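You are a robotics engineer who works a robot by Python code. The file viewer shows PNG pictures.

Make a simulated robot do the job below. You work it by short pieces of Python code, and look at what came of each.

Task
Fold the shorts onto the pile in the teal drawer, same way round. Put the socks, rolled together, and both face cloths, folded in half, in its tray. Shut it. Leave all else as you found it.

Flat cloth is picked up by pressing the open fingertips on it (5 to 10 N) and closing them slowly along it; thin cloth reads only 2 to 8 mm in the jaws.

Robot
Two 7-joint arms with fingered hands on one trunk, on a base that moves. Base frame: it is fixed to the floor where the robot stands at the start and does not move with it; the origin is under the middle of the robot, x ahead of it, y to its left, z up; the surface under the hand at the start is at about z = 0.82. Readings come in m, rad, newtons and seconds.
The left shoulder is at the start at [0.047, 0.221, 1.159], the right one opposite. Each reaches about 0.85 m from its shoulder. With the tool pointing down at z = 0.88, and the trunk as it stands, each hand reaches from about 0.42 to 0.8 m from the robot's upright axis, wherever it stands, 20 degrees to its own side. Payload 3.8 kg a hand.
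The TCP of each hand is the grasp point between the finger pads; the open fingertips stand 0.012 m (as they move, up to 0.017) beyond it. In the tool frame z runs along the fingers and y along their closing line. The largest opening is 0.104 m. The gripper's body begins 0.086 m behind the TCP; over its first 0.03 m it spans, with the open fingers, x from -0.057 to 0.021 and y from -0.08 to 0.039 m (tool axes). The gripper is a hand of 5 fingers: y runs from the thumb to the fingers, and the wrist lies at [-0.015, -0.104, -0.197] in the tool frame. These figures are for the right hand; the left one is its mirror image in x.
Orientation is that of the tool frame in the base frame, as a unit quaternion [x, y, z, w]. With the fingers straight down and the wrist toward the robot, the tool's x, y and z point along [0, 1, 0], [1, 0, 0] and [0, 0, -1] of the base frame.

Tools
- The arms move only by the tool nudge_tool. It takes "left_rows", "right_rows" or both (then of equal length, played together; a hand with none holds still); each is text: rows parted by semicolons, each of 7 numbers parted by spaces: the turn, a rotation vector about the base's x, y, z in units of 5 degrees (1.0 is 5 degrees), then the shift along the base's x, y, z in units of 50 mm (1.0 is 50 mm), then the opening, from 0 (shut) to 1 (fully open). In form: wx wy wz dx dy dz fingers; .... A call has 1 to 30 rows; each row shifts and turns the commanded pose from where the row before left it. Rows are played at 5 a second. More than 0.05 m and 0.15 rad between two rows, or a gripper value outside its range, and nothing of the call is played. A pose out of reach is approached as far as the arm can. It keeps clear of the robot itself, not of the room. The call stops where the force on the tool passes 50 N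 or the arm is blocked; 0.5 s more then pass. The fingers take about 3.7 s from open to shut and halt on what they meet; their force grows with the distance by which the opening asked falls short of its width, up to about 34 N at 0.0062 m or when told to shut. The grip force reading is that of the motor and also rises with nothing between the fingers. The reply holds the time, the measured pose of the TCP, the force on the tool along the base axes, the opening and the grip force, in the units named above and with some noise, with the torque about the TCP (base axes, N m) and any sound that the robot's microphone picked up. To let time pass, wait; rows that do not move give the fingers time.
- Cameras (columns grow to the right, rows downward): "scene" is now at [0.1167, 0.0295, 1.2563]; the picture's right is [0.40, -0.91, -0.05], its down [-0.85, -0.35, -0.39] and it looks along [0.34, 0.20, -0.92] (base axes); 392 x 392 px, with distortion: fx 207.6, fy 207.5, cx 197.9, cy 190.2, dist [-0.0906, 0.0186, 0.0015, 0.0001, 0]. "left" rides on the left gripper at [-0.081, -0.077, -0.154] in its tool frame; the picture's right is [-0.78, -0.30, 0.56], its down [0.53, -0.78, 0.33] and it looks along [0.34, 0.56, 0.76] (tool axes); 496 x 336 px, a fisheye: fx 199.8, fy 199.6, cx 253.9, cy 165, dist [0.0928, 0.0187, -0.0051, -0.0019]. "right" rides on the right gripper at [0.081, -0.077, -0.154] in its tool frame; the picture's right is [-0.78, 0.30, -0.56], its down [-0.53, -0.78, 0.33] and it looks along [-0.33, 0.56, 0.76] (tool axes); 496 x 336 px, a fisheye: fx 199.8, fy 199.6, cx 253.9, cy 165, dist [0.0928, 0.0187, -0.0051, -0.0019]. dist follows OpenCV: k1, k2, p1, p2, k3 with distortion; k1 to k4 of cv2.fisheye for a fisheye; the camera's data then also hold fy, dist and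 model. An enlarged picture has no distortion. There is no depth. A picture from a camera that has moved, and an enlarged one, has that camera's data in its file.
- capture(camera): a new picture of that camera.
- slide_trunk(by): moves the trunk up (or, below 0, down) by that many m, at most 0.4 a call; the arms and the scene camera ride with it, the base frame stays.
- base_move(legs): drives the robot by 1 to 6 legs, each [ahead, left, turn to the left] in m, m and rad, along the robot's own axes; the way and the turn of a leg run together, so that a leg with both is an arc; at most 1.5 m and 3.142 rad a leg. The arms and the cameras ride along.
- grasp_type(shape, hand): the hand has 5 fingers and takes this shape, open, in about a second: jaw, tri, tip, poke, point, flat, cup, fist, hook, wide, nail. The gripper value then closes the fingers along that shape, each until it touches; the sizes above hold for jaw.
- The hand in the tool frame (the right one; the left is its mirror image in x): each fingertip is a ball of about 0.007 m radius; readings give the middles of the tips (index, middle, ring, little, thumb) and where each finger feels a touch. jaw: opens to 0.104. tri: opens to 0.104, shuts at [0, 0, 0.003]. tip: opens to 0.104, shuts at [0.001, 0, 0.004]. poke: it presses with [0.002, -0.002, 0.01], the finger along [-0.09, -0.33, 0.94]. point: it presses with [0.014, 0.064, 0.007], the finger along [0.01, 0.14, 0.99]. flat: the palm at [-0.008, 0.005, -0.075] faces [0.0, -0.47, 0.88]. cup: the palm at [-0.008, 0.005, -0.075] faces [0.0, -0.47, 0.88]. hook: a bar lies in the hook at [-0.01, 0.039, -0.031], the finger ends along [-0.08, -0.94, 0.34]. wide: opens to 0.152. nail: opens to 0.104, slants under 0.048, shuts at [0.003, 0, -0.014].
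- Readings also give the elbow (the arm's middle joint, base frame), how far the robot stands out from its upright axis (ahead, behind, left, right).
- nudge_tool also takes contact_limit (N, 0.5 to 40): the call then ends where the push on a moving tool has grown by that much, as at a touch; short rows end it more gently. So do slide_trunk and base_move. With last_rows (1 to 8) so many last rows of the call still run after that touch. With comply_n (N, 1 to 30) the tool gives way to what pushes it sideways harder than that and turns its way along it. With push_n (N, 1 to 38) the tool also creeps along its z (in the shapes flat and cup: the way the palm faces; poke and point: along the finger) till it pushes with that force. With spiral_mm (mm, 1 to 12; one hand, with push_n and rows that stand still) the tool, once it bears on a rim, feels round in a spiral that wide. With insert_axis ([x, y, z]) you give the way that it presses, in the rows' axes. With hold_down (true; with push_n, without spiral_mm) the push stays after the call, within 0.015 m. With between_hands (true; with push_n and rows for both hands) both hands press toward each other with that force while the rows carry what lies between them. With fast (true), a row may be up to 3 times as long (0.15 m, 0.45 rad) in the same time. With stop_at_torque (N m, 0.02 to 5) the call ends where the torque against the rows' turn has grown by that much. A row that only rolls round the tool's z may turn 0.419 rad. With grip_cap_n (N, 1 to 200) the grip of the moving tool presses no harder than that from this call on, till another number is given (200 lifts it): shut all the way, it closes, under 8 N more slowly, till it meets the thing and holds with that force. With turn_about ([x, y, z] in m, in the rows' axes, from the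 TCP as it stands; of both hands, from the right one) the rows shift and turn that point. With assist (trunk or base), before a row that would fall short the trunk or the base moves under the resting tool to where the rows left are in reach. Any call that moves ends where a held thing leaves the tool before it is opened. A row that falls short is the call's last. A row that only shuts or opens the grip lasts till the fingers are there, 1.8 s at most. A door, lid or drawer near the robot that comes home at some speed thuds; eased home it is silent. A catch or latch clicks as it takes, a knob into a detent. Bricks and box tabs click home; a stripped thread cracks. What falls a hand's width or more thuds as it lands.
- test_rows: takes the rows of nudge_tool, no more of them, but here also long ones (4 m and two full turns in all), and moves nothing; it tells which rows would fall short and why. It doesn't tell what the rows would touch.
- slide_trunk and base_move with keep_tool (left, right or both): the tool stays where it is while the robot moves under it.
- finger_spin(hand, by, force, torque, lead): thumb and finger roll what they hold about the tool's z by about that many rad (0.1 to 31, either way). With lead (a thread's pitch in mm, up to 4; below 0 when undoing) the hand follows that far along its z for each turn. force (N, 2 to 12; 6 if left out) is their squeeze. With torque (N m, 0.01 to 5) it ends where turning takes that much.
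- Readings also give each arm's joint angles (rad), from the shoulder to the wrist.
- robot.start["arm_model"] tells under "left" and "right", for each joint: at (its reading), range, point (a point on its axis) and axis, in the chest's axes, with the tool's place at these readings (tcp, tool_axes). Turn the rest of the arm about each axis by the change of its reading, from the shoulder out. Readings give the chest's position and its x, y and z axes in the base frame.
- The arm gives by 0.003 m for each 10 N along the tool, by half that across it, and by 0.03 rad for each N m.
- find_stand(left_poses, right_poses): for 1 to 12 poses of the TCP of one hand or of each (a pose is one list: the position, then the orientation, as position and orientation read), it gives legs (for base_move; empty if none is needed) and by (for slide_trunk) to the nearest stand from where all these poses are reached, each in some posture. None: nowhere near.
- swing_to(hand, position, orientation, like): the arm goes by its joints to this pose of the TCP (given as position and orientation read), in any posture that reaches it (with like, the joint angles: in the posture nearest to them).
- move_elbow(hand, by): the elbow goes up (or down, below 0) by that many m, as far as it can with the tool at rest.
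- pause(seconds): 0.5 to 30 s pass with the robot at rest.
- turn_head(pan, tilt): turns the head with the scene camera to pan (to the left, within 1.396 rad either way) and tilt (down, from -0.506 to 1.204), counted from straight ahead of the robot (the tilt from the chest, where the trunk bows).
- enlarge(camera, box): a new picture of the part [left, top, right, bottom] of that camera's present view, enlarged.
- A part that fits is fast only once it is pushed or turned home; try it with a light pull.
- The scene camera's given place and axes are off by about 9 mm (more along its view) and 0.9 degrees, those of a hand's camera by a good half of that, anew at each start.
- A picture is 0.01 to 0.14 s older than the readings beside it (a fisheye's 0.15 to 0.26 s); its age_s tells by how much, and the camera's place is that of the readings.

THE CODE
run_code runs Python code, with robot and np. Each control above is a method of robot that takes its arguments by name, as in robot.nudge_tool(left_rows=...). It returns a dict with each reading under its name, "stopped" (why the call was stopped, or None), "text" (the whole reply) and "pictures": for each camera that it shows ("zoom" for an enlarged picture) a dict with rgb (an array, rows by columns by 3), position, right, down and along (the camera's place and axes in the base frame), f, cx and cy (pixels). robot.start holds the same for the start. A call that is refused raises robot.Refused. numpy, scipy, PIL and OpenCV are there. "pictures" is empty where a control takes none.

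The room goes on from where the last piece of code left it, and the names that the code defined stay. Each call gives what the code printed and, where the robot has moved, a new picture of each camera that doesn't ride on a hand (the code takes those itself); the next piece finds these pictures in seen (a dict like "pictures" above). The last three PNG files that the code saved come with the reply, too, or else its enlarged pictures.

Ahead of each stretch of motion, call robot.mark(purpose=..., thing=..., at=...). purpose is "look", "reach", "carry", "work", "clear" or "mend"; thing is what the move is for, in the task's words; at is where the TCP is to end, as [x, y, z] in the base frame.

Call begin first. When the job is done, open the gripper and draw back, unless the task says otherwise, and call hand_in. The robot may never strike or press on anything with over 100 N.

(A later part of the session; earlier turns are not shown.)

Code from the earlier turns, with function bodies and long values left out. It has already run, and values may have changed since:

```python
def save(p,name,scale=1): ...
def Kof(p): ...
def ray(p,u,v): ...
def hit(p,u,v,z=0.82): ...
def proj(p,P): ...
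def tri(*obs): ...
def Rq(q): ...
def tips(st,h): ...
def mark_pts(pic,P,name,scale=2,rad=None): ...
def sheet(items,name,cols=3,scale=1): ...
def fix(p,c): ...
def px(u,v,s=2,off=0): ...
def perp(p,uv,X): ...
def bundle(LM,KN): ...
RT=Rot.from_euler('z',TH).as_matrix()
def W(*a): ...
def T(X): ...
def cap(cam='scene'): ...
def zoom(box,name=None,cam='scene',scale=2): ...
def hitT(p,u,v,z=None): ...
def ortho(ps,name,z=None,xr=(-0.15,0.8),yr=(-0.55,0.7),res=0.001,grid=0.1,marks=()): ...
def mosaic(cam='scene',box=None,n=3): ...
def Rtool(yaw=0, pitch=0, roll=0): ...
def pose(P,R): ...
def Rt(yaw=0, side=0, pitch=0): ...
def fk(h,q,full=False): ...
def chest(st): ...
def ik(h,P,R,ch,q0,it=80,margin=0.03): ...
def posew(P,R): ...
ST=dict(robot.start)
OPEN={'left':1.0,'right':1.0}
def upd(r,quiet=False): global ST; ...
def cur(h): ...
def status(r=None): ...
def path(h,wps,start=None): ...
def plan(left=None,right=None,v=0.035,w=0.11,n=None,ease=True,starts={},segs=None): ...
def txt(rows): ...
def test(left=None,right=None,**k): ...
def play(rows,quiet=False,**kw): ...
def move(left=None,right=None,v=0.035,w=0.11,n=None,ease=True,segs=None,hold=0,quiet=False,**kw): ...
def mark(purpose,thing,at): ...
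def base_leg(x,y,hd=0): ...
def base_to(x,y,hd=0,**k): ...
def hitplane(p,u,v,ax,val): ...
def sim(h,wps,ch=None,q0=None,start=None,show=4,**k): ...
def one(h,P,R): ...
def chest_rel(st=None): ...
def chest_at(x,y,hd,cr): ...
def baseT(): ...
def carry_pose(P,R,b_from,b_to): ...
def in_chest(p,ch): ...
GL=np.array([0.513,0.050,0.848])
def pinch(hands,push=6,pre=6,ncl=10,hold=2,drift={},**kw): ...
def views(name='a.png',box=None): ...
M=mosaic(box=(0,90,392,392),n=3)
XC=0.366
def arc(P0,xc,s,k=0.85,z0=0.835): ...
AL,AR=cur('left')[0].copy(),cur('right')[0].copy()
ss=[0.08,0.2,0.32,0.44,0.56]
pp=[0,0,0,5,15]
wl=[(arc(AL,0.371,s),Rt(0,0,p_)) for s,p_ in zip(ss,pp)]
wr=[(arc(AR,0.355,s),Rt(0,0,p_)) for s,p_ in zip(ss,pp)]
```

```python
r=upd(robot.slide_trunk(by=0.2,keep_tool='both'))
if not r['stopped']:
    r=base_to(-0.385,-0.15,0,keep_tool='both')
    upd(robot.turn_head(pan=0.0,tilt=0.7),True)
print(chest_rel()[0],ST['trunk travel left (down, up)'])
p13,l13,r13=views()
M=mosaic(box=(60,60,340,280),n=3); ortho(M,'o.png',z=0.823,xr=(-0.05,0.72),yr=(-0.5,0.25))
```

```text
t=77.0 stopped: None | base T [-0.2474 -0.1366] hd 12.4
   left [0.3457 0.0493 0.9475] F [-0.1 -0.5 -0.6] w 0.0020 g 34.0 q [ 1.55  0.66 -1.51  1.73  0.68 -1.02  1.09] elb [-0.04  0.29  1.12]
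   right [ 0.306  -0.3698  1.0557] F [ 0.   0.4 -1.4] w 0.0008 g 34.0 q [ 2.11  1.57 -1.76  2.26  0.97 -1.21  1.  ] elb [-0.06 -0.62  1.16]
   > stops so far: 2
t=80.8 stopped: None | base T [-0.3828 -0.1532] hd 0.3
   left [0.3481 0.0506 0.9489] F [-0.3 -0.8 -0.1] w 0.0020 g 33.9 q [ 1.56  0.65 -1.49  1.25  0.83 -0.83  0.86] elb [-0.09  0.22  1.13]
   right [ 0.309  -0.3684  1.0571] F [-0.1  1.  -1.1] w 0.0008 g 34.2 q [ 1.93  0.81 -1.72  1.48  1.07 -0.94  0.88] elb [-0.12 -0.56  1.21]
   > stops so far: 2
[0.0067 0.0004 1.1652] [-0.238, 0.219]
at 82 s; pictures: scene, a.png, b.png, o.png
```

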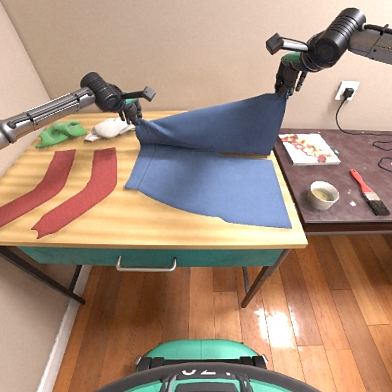

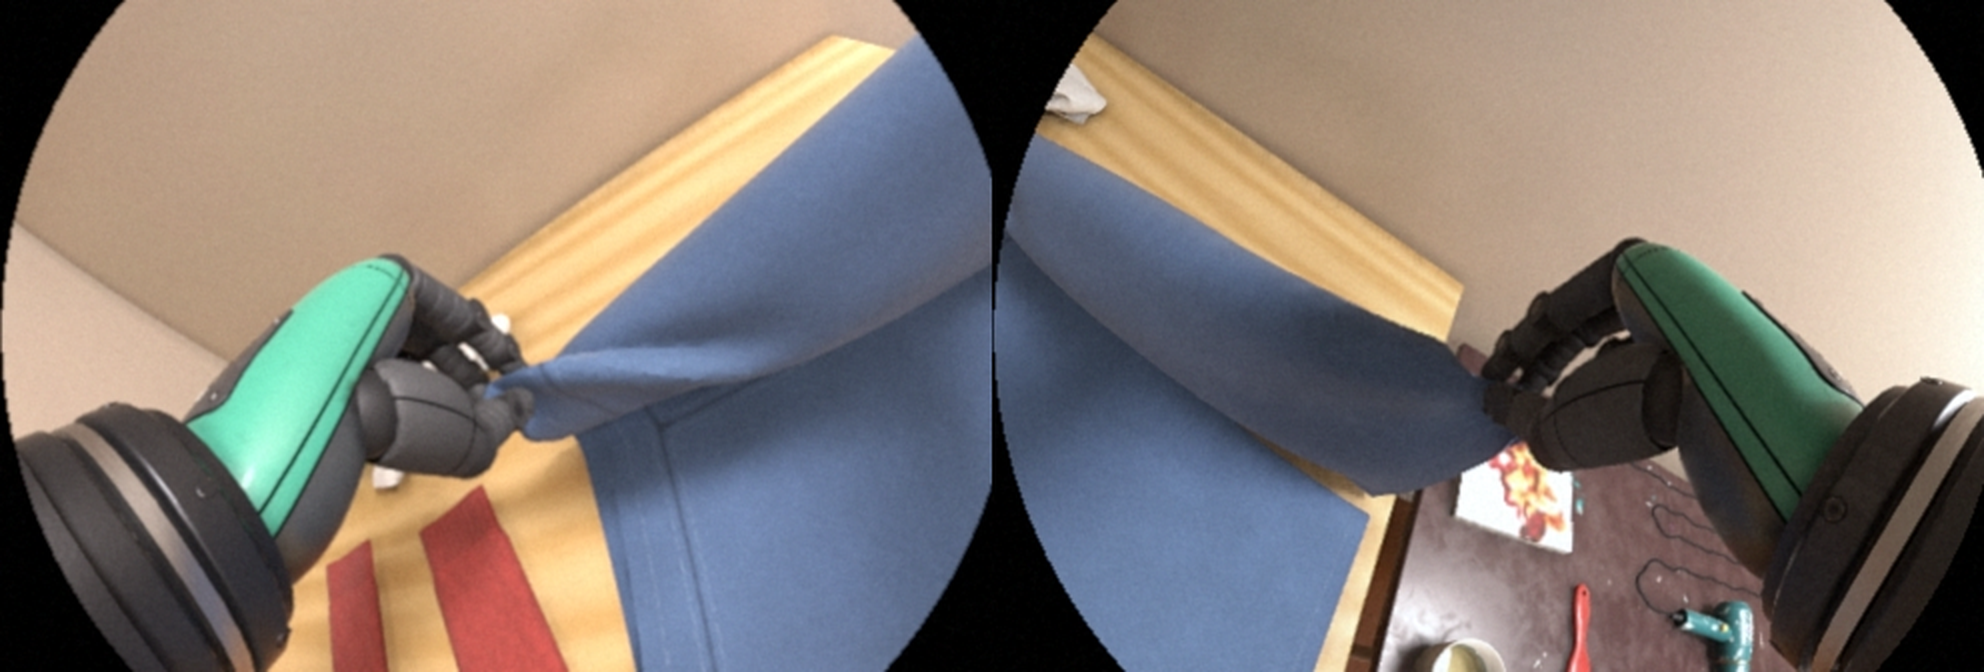

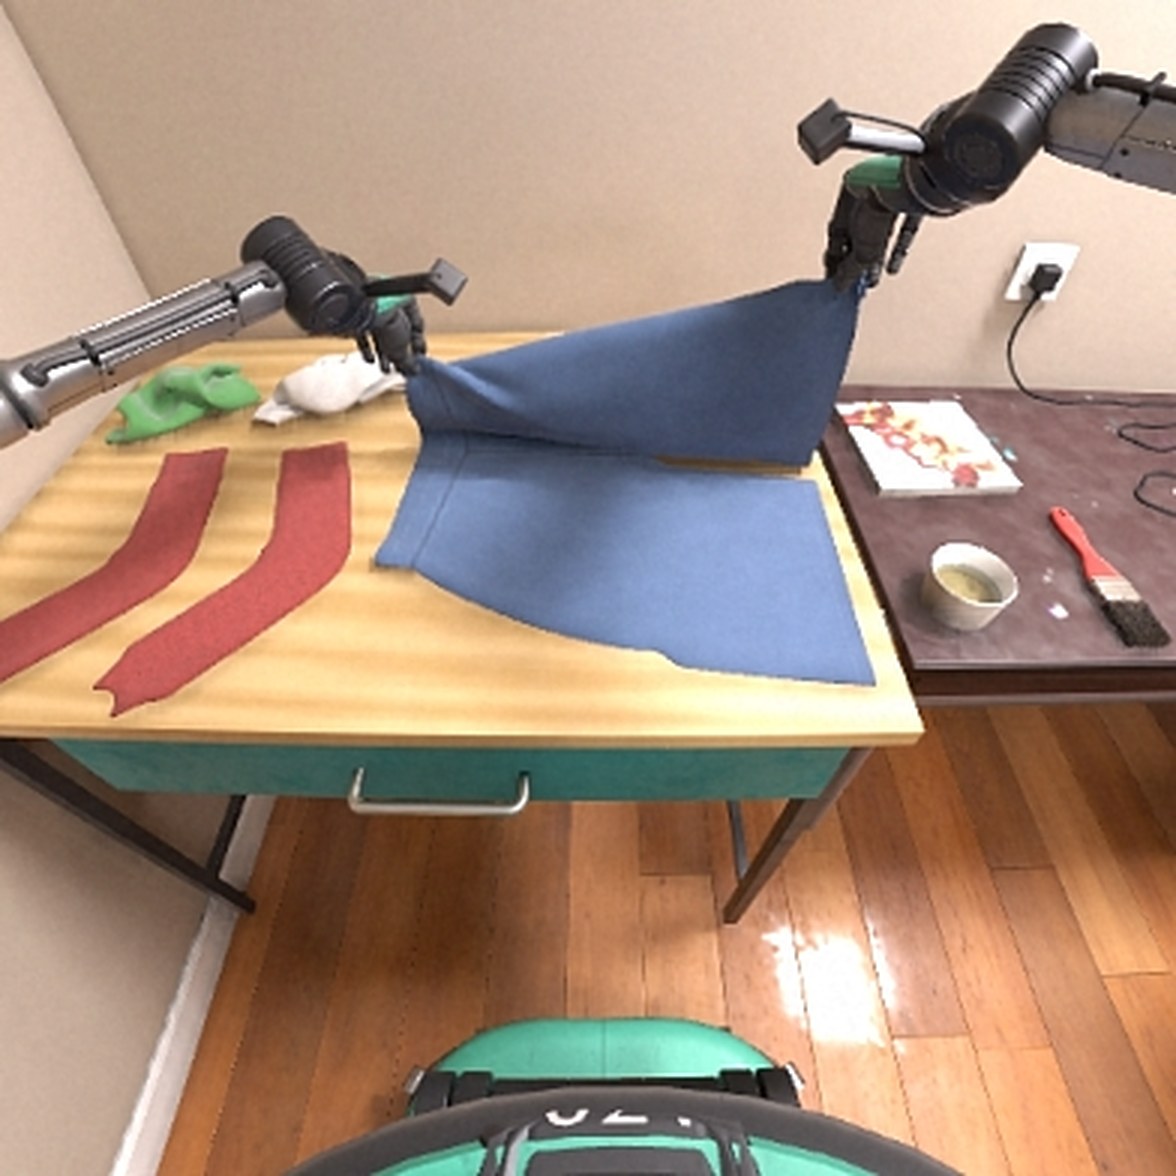

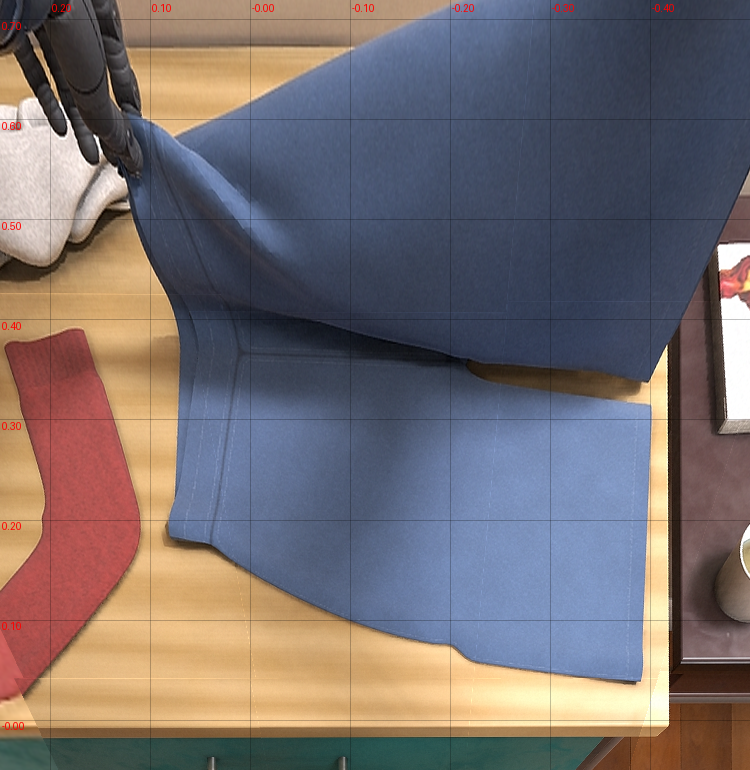

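```python
EL=np.array([0.228,0.058,0.868]); ER=np.array([0.102,-0.359,0.862])
wl=[([0.30,0.053,0.935],Rt(0,0,26)),([0.255,0.056,0.90],Rt(0,0,38)),(EL,Rt(0,0,45))]
wr=[([0.215,-0.364,1.015],Rt(0,0,26)),([0.135,-0.361,0.93],Rt(0,0,38)),(ER,Rt(0,0,45))]
t=test(left=wl,right=wr,v=0.026)
if 'every row' in t['text']:
    mark('work','shorts',ER)
    r=move(left=wl,right=wr,v=0.026)
    l14=cap('left'); r14=cap('right'); sheet([l14,r14],'a.png',2,2); p14=zoom([100,90,320,260],'b.png',scale=3)
    M=mosaic(box=(60,60,340,280),n=3); ortho(M,'o.png',z=0.828,xr=(-0.05,0.55),yr=(-0.5,0.25))
```

```text
13 rows: every row is in reach
left fingertips at the last pose, as now bent (base frame): [[0.563, 0.251, 0.875], [0.554, 0.27, 0.871], [0.548, 0.284, 0.871], [0.54, 0.297, 0.881], [0.549, 0.253, 0.868]]
right fingertips at the last pose, as now bent (base frame): [[0.482, -0.164, 0.866], [0.48, -0.183, 0.864], [0.477, -0.199, 0.863], [0.47, -0.215, 0.873], [0.47, -0.171, 0.86]]
t=85.1 stopped: None | base T [-0.3829 -0.1531] hd 0.3
   left [0.2279 0.0572 0.8685] F [-0.6 -1.  -1.2] w 0.0017 g 34.8 q [ 1.03  1.   -1.46  1.86 -0.56 -0.9   1.87] elb [-0.19  0.3   1.05]
   right [ 0.1015 -0.3588  0.8616] F [-0.1  1.2 -0.6] w 0.0006 g 34.3 q [ 1.32  1.19 -2.03  2.25 -0.7  -1.24  2.05] elb [-0.22 -0.64  1.1 ]
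   > left joints allow a turn about the tool's z of: [5.411, -3.316]
   > right joints allow a turn about the tool's z of: [1.745, -1.396]
   > stops so far: 2
at 86 s; pictures: scene, a.png, b.png, o.png
```

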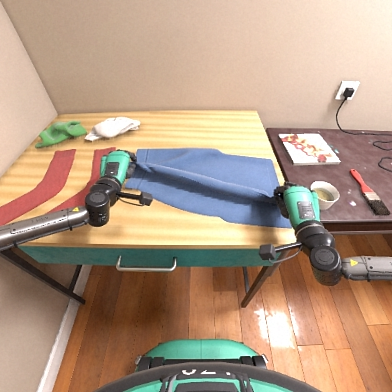

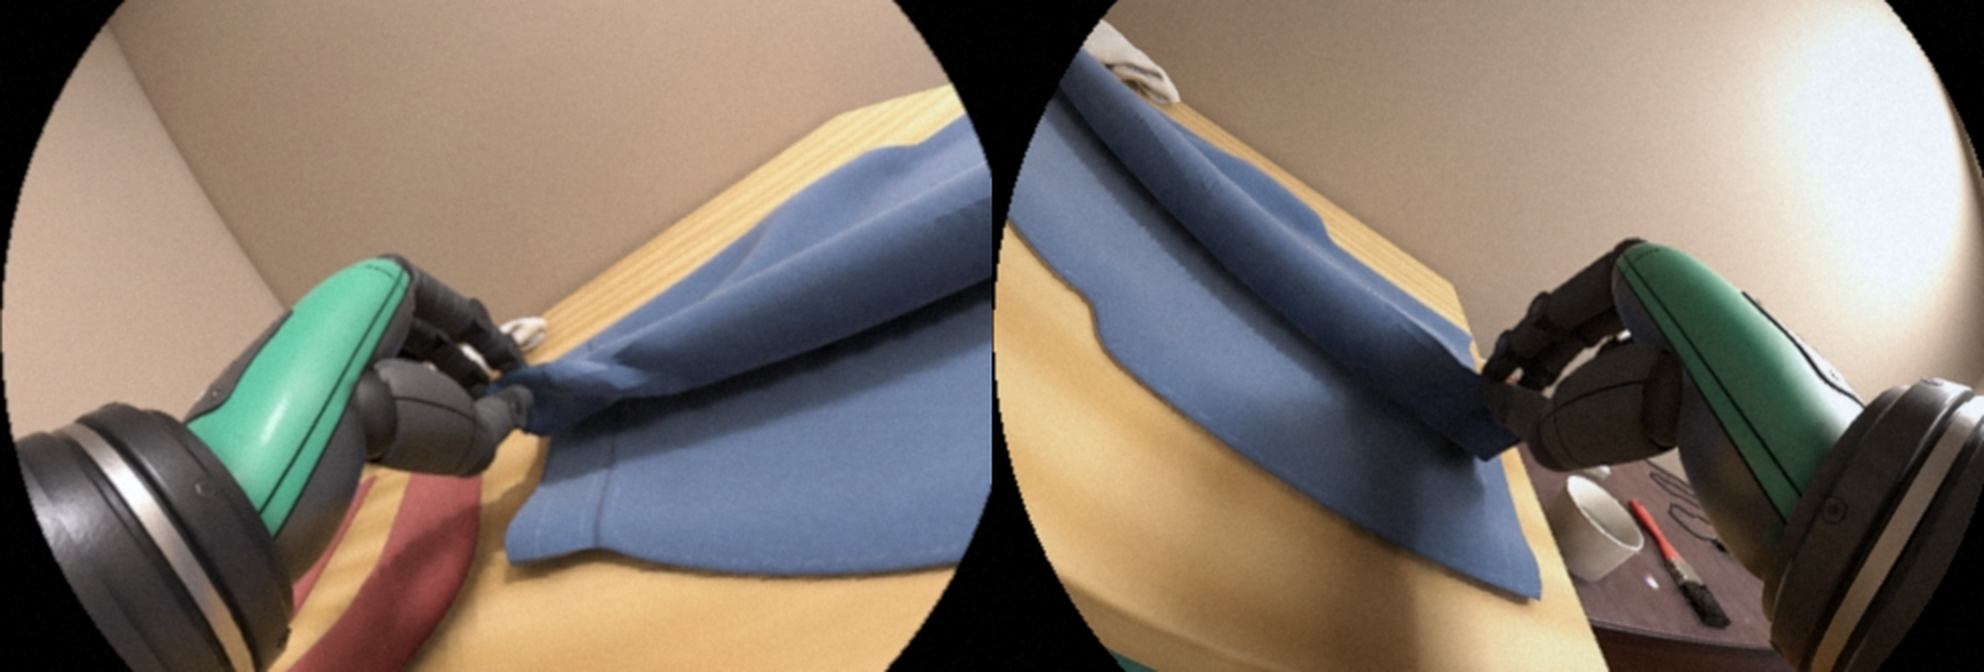

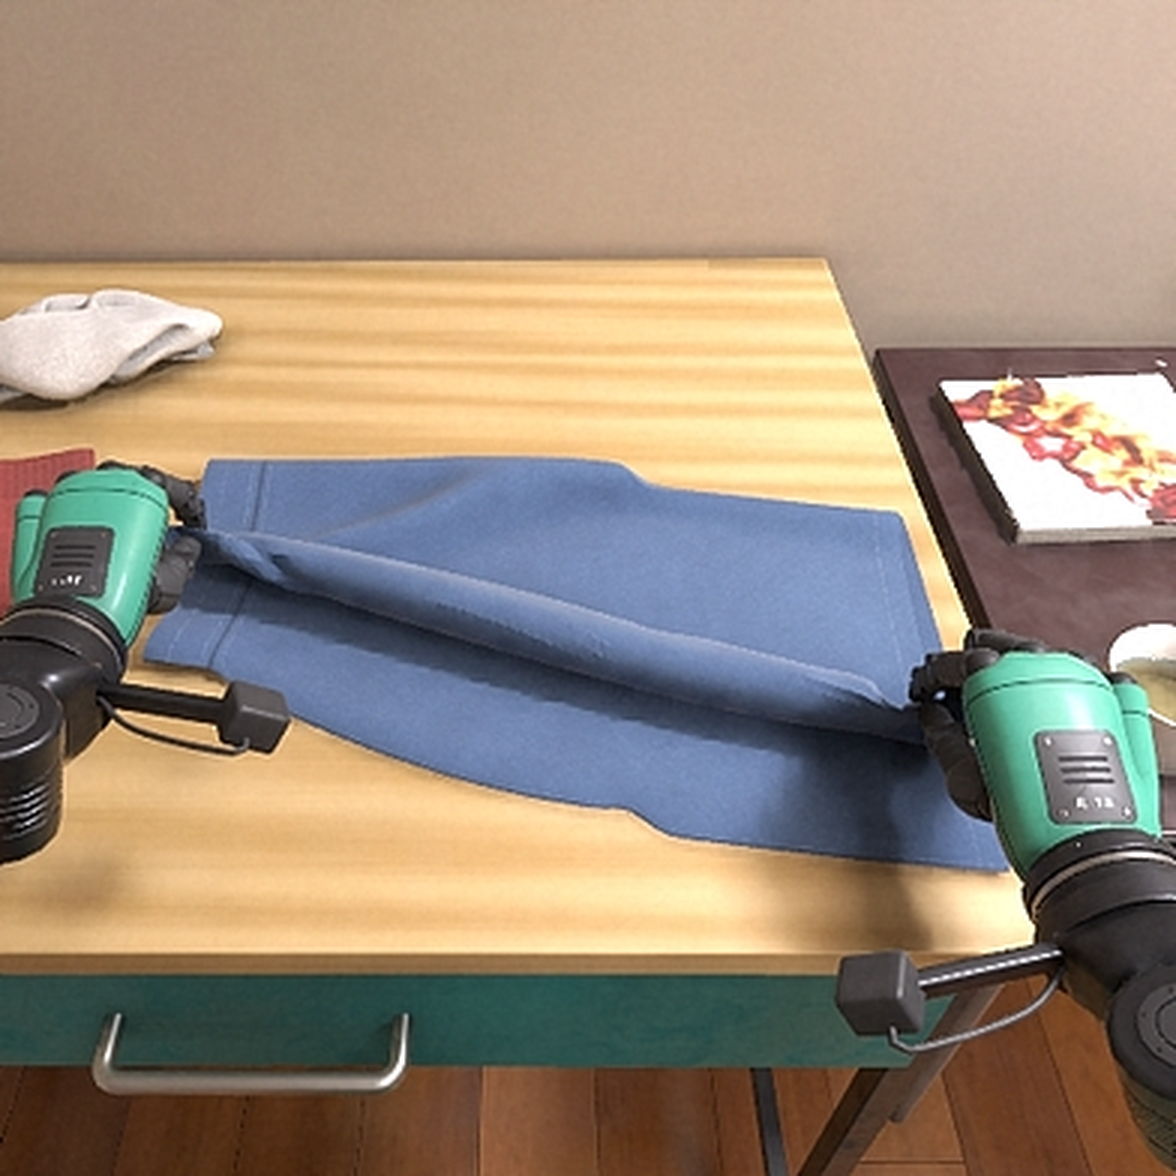

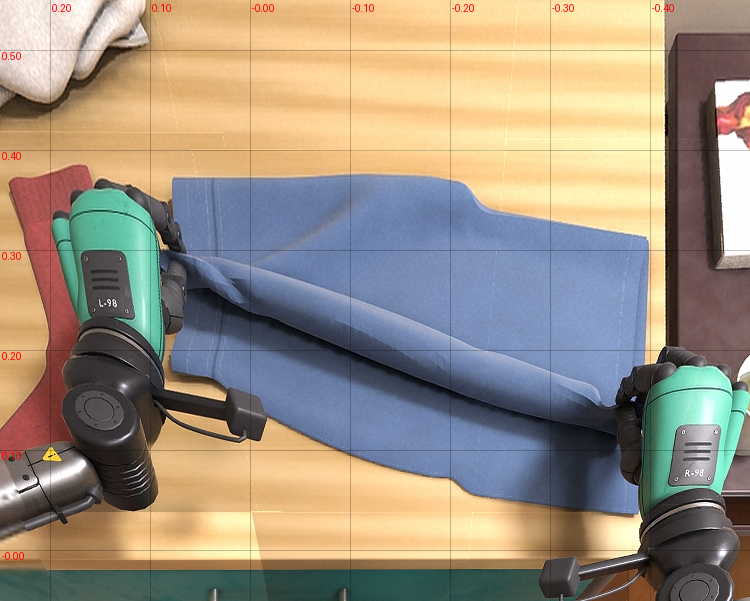

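```python
a=zoom([220,110,380,270],cam='left'); b=zoom([130,90,290,250],cam='right'); sheet([a,b],'a.png',2,2)
a=zoom([115,135,195,215]); b=zoom([235,155,315,235]); sheet([a,b],'b.png',2,2.4)
```

```text
at 86 s; pictures: a.png, b.png
```

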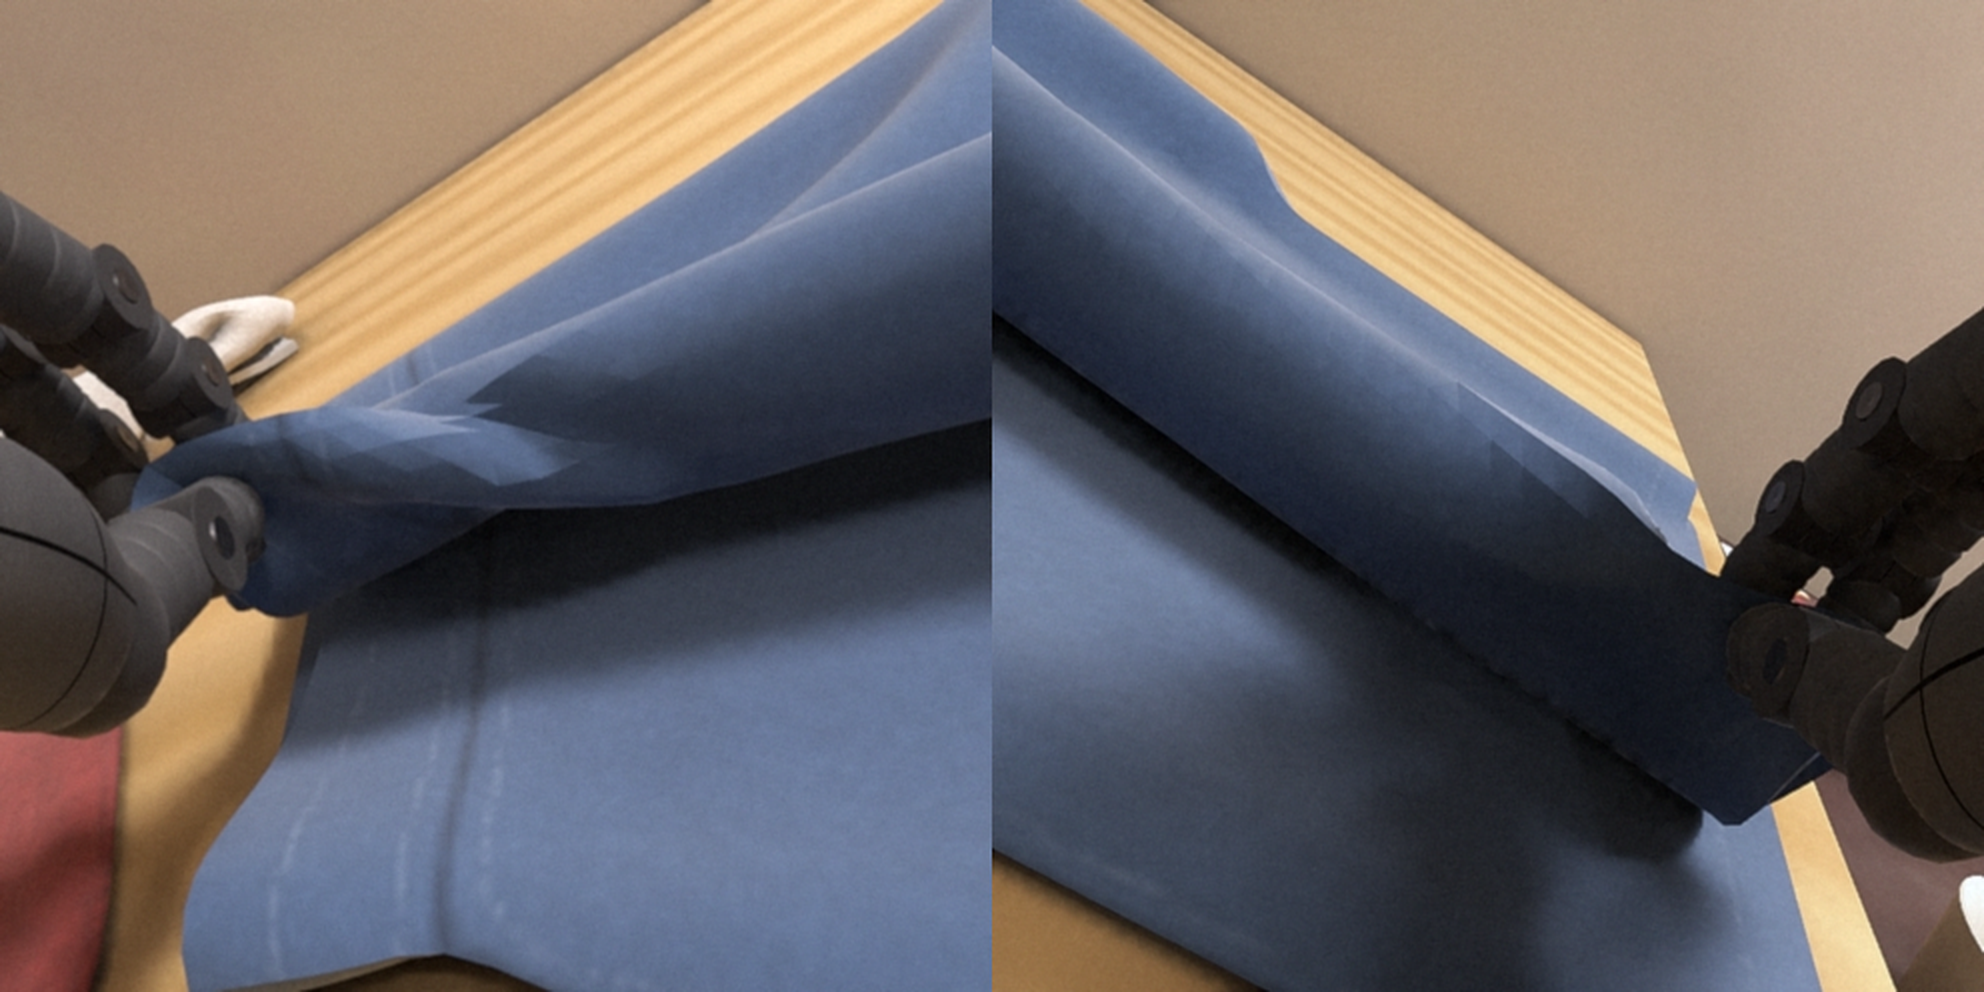

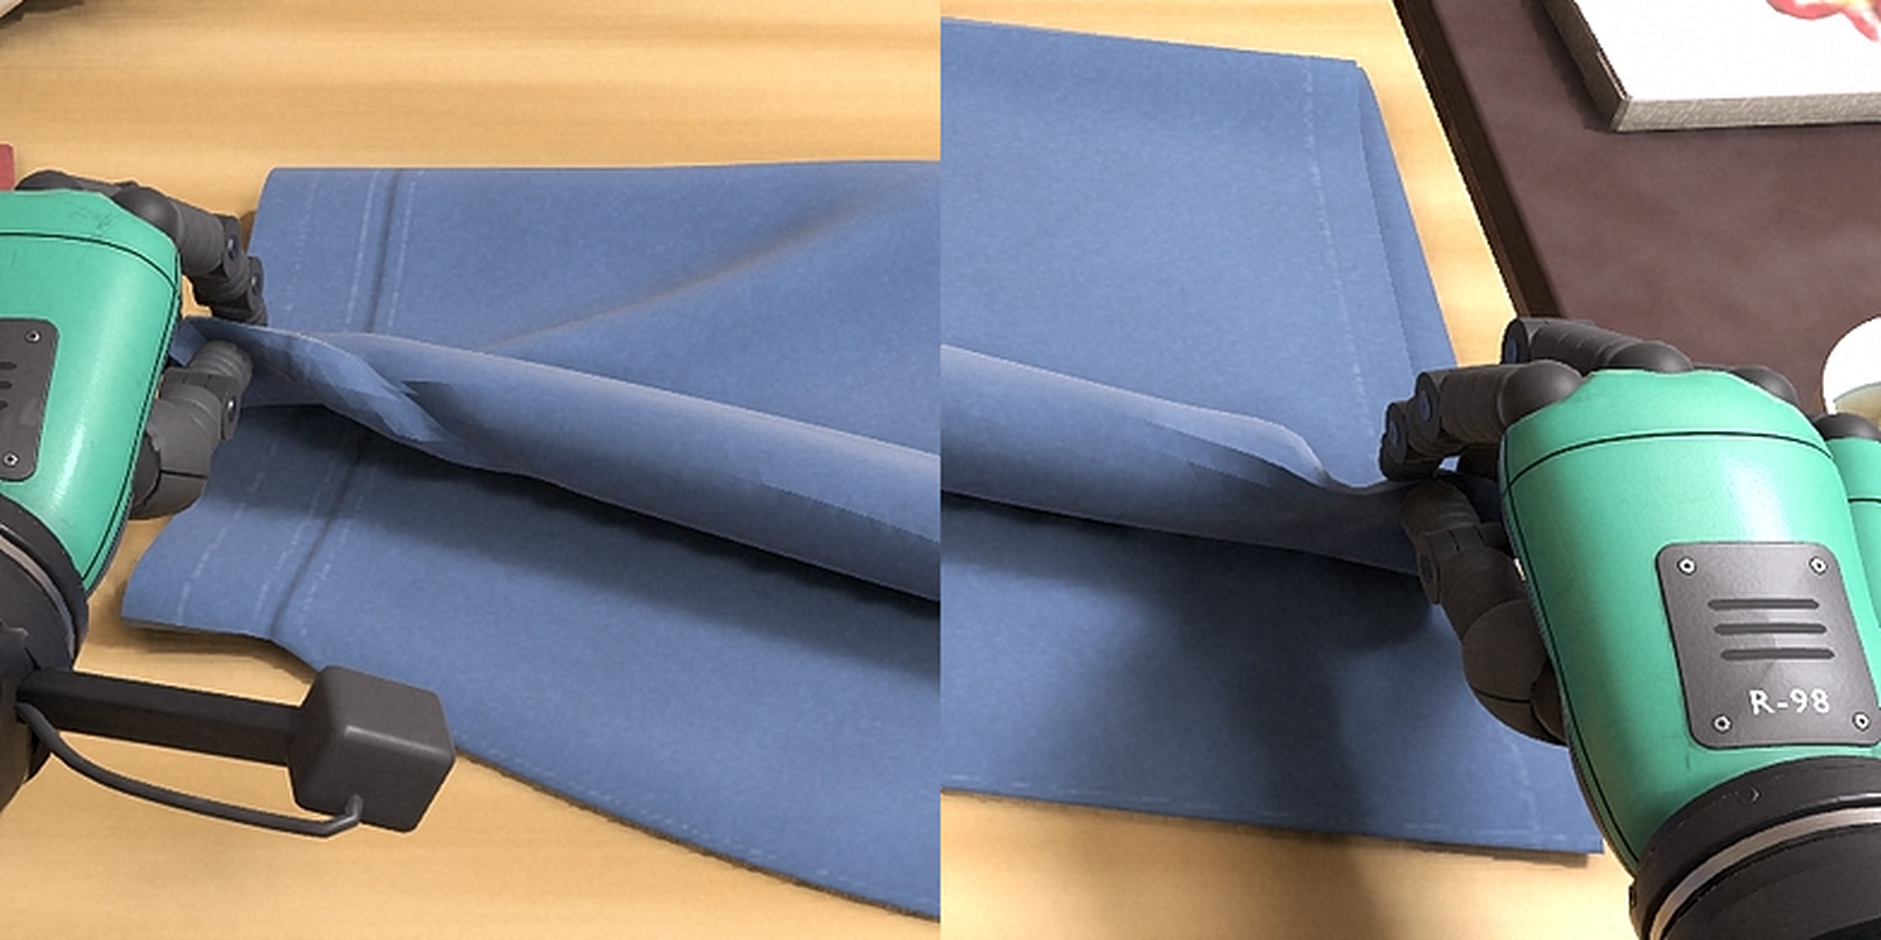

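```python
wl=[(EL+[-0.008,0,0],Rt(0,0,54),0.0),(EL+[-0.018,0,0],None,0.2),(EL+[-0.075,0,0.002],None,0.3),(EL+[-0.11,0.02,0.05],Rt(0,0,40),0.4)]
wr=[(ER+[-0.008,0,0],Rt(0,0,54),0.0),(ER+[-0.018,0,0],None,0.2),(ER+[-0.075,0,0.002],None,0.3),(ER+[-0.09,-0.02,0.05],Rt(0,0,35),0.4)]
segs=[2,4,4,3]
t=test(left=wl,right=wr,segs=segs)
sim('right',wr,segs=segs)
```

```text
15 rows: right hand would fall short: row 13, 14, 15 (row 13: joint 4 at its end (1 is at the shoulder); short by 0.005 m and 0.035 rad; the last pose is in reach with the trunk moved by 0.05 m; with assist the robot looks for a place from which the rows are in reach)
left fingertips at the last pose, as now bent (base frame): [[0.452, 0.259, 0.923], [0.443, 0.278, 0.92], [0.437, 0.292, 0.92], [0.429, 0.305, 0.931], [0.438, 0.261, 0.918]]
right fingertips at the last pose, as now bent (base frame): [[0.396, -0.194, 0.914], [0.394, -0.213, 0.913], [0.391, -0.229, 0.913], [0.386, -0.245, 0.924], [0.384, -0.201, 0.911]]
0 [ 0.1015 -0.3588  0.8616] e 0.000 [ 1.32  1.19 -2.03  2.25 -0.7  -1.24  2.05] elb [-0.22 -0.63  1.1 ]
4 [ 0.0909 -0.359   0.862 ] e 0.000 [ 1.24  1.15 -2.07  2.2  -0.93 -1.38  2.14] elb [-0.21 -0.63  1.09]
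8 [ 0.0723 -0.359   0.8622] e 0.000 [ 1.22  1.17 -2.09  2.24 -0.97 -1.41  2.14] elb [-0.22 -0.63  1.09]
12 [ 0.0207 -0.3616  0.8707] e 0.000 [ 1.22  1.31 -2.14  2.43 -0.96 -1.4   2.05] elb [-0.25 -0.65  1.1 ]
13 [ 0.0154 -0.3684  0.8869] e 0.015 [ 1.41  1.38 -2.27  2.48 -0.83 -1.31  2.03] elb [-0.26 -0.66  1.12]
14 [ 0.0127 -0.3754  0.9034] e 0.037 [ 1.76  1.39 -2.54  2.48 -0.71 -1.22  2.04] elb [-0.26 -0.66  1.14]
15 [ 0.012 -0.379  0.912] e 0.047 [ 1.83  1.44 -2.54  2.48 -0.63 -1.12  2.  ] elb [-0.28 -0.66  1.14]
at 86 s; pictures: scene
```

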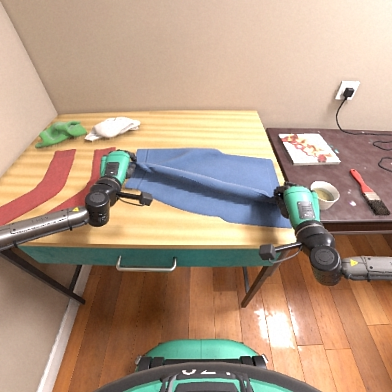

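```python
wl[-1]=(EL+[-0.10,0.03,0.05],Rt(0,0,25),0.4); wr[-1]=(ER+[-0.075,-0.04,0.045],Rt(0,0,22),0.4)
segs=[2,4,4,5]
t=test(left=wl,right=wr,segs=segs)
if 'every row' in t['text']:
    mark('clear','shorts',wr[-1][0])
    r=move(left=wl,right=wr,segs=segs)
    l15=cap('left'); r15=cap('right'); sheet([l15,r15],'a.png',2,2); p15=zoom([100,90,320,260],'b.png',scale=3)
    M=mosaic(box=(60,60,340,280),n=3); ortho(M,'o.png',z=0.828,xr=(-0.05,0.55),yr=(-0.5,0.25))
```

```text
17 rows: right hand would fall short: row 14, 15, 16, 17 (row 14: joint 4 at its end (1 is at the shoulder); short by 0.007 m and 0.052 rad; the last pose is in reach with the trunk moved by 0.05 m; with assist the robot looks for a place from which the rows are in reach)
left fingertips at the last pose, as now bent (base frame): [[0.462, 0.27, 0.919], [0.452, 0.289, 0.918], [0.446, 0.303, 0.919], [0.441, 0.317, 0.931], [0.447, 0.272, 0.918]]
right fingertips at the last pose, as now bent (base frame): [[0.413, -0.213, 0.906], [0.411, -0.231, 0.906], [0.408, -0.247, 0.907], [0.406, -0.263, 0.92], [0.4, -0.219, 0.907]]
at 86 s; pictures: scene
```

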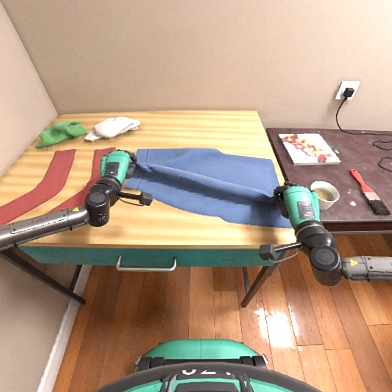

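```python
wr[-1]=(ER+[-0.07,-0.015,0.04],Rt(35,0,45),0.4)
t=test(left=wl,right=wr,segs=segs)
if 'every row' in t['text']:
    mark('clear','shorts',wr[-1][0])
    r=move(left=wl,right=wr,segs=segs)
    l15=cap('left'); r15=cap('right'); sheet([l15,r15],'a.png',2,2); p15=zoom([100,90,320,260],'b.png',scale=3)
    M=mosaic(box=(60,60,340,280),n=3); ortho(M,'o.png',z=0.828,xr=(-0.05,0.55),yr=(-0.5,0.25))
```

```text
17 rows: every row is in reach
left fingertips at the last pose, as now bent (base frame): [[0.462, 0.27, 0.919], [0.452, 0.289, 0.918], [0.446, 0.303, 0.919], [0.441, 0.317, 0.931], [0.447, 0.272, 0.918]]
right fingertips at the last pose, as now bent (base frame): [[0.408, -0.183, 0.906], [0.417, -0.199, 0.904], [0.424, -0.214, 0.903], [0.427, -0.231, 0.913], [0.402, -0.194, 0.901]]
t=90.4 stopped: None | base T [-0.3829 -0.1531] hd 0.3
   left [0.1279 0.0889 0.9183] F [-0.3  0.6 -0.3] w 0.0412 g 0.0 q [ 1.14  1.36 -1.36  2.3   0.17 -0.94  1.43] elb [-0.26  0.35  1.12]
   right [ 0.032  -0.3742  0.9016] F [-0.3 -0.2 -0.4] w 0.0403 g 0.0 q [ 1.35  1.72 -1.97  2.3  -1.82 -0.44  2.91] elb [-0.35 -0.67  1.16]
   > left joints allow a turn about the tool's z of: [0.524, -1.92]
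   > right joints allow a turn about the tool's z of: [0.698, 0.0]
   > stops so far: 2
at 90 s; pictures: scene, a.png, b.png, o.png
```

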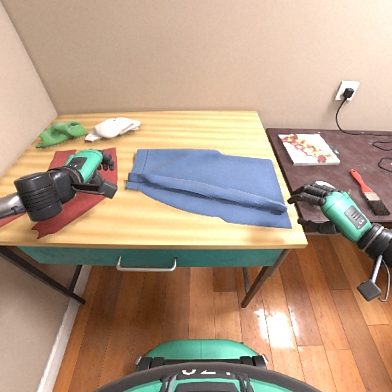

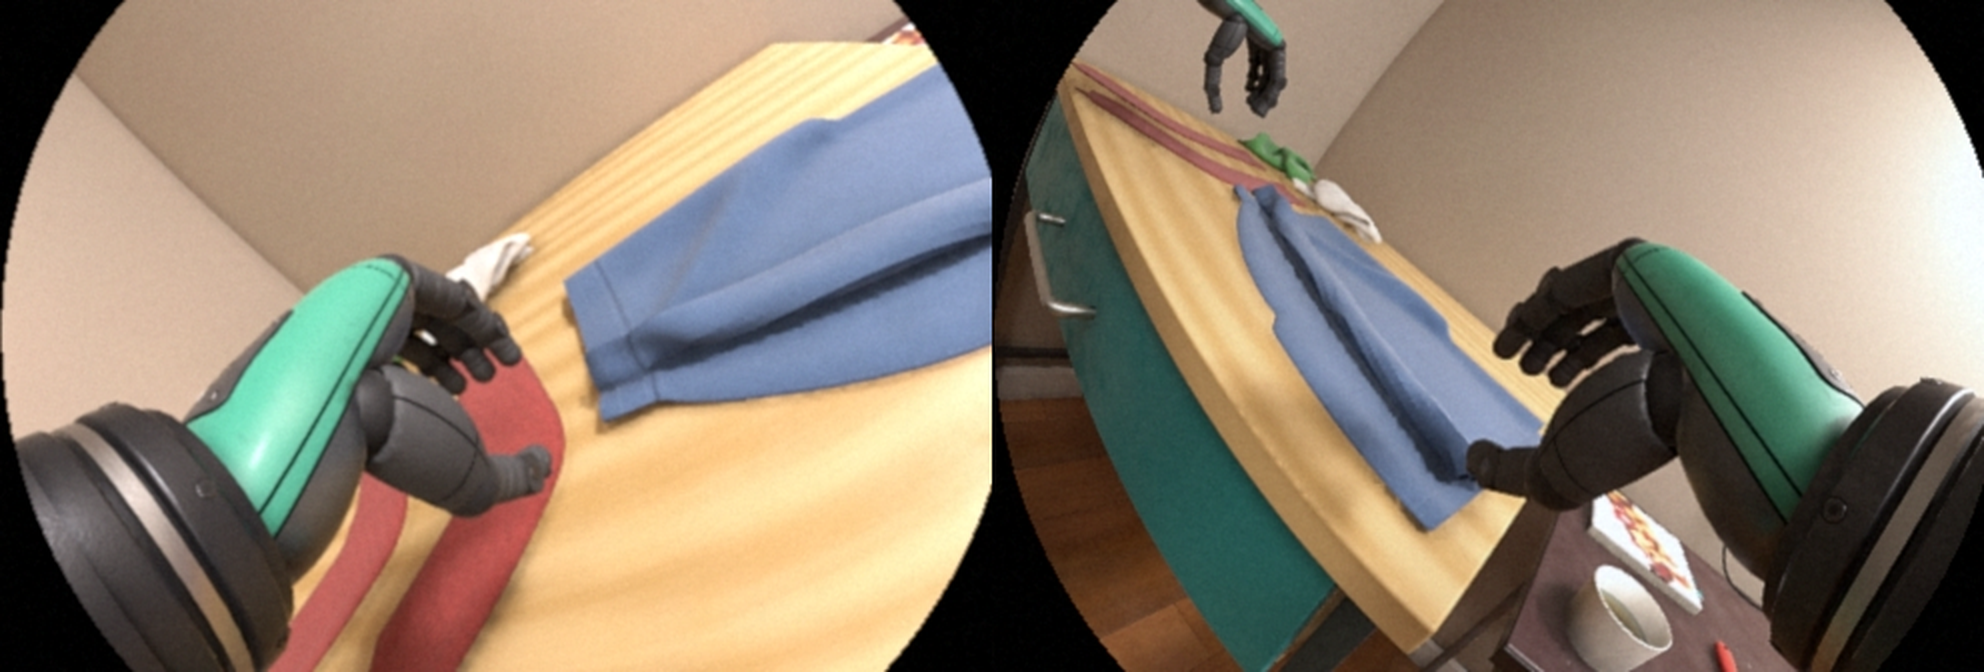

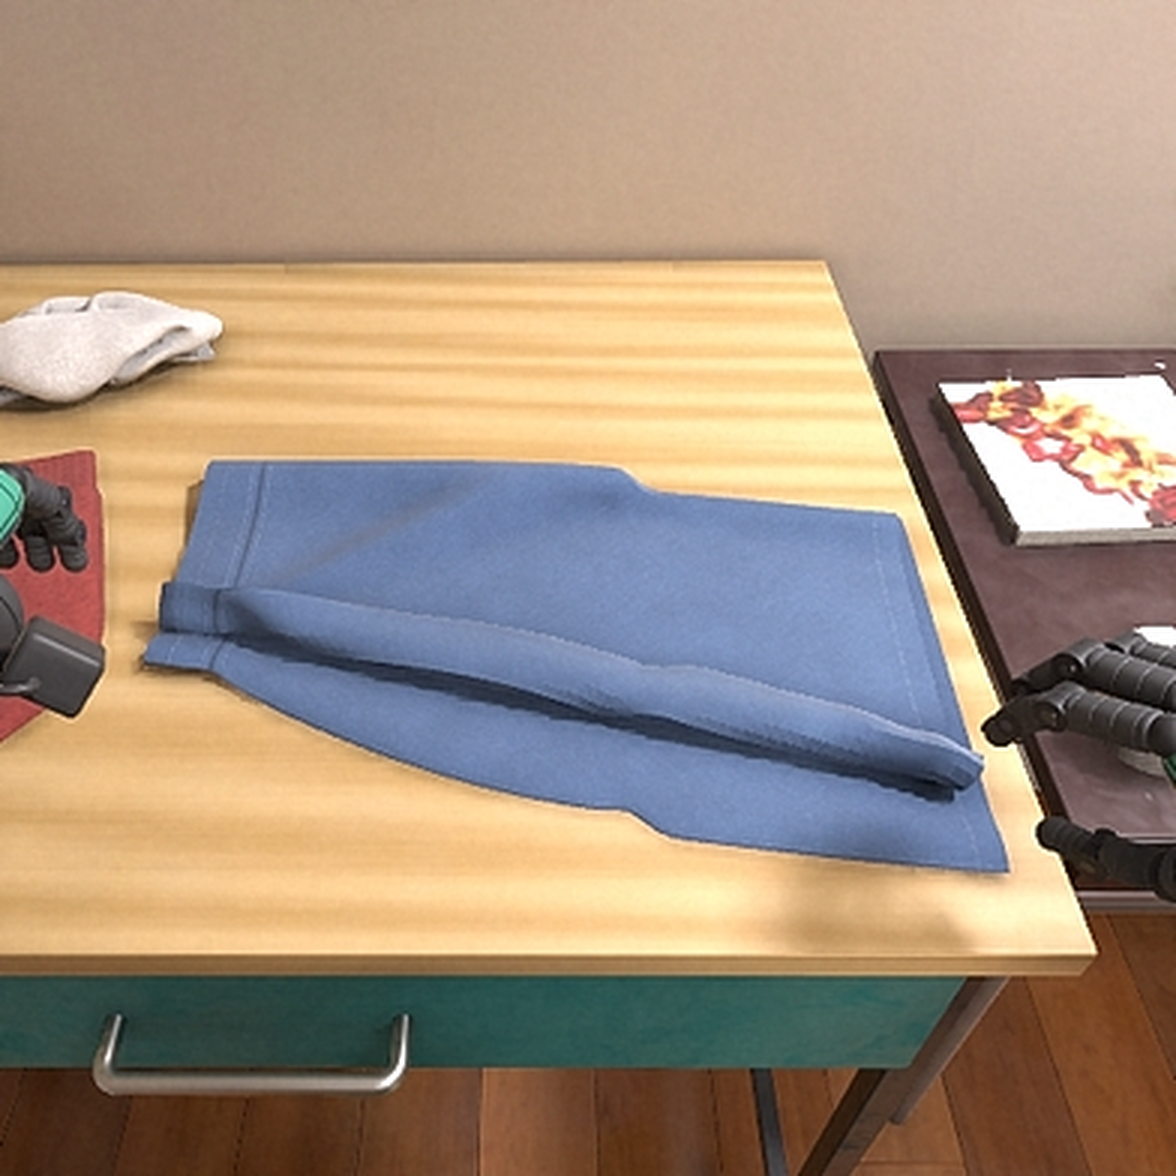

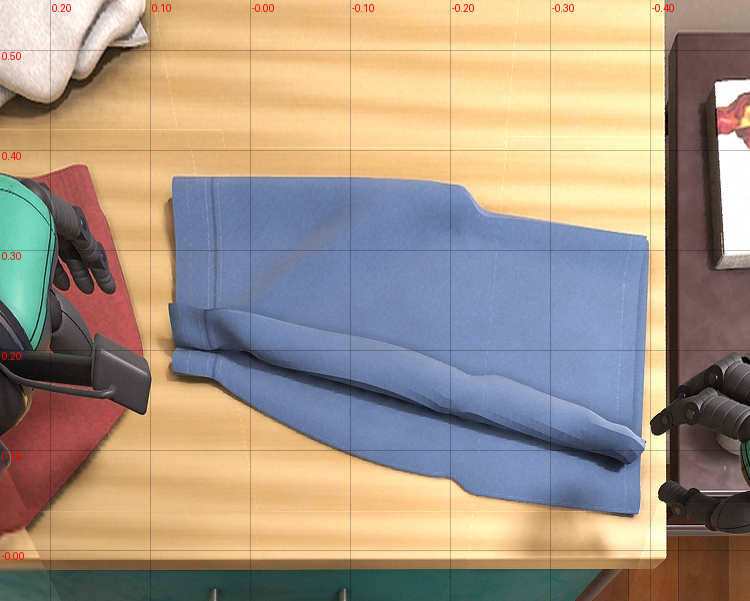

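```python
a=zoom([275,90,496,230],cam='left'); b=zoom([100,80,280,275],cam='right'); sheet([a,b],'a.png',2,2); za,zb=a,b
zc=zoom([120,140,300,240],'b.png',scale=4)
```

```text
at 90 s; pictures: a.png, b.png
```

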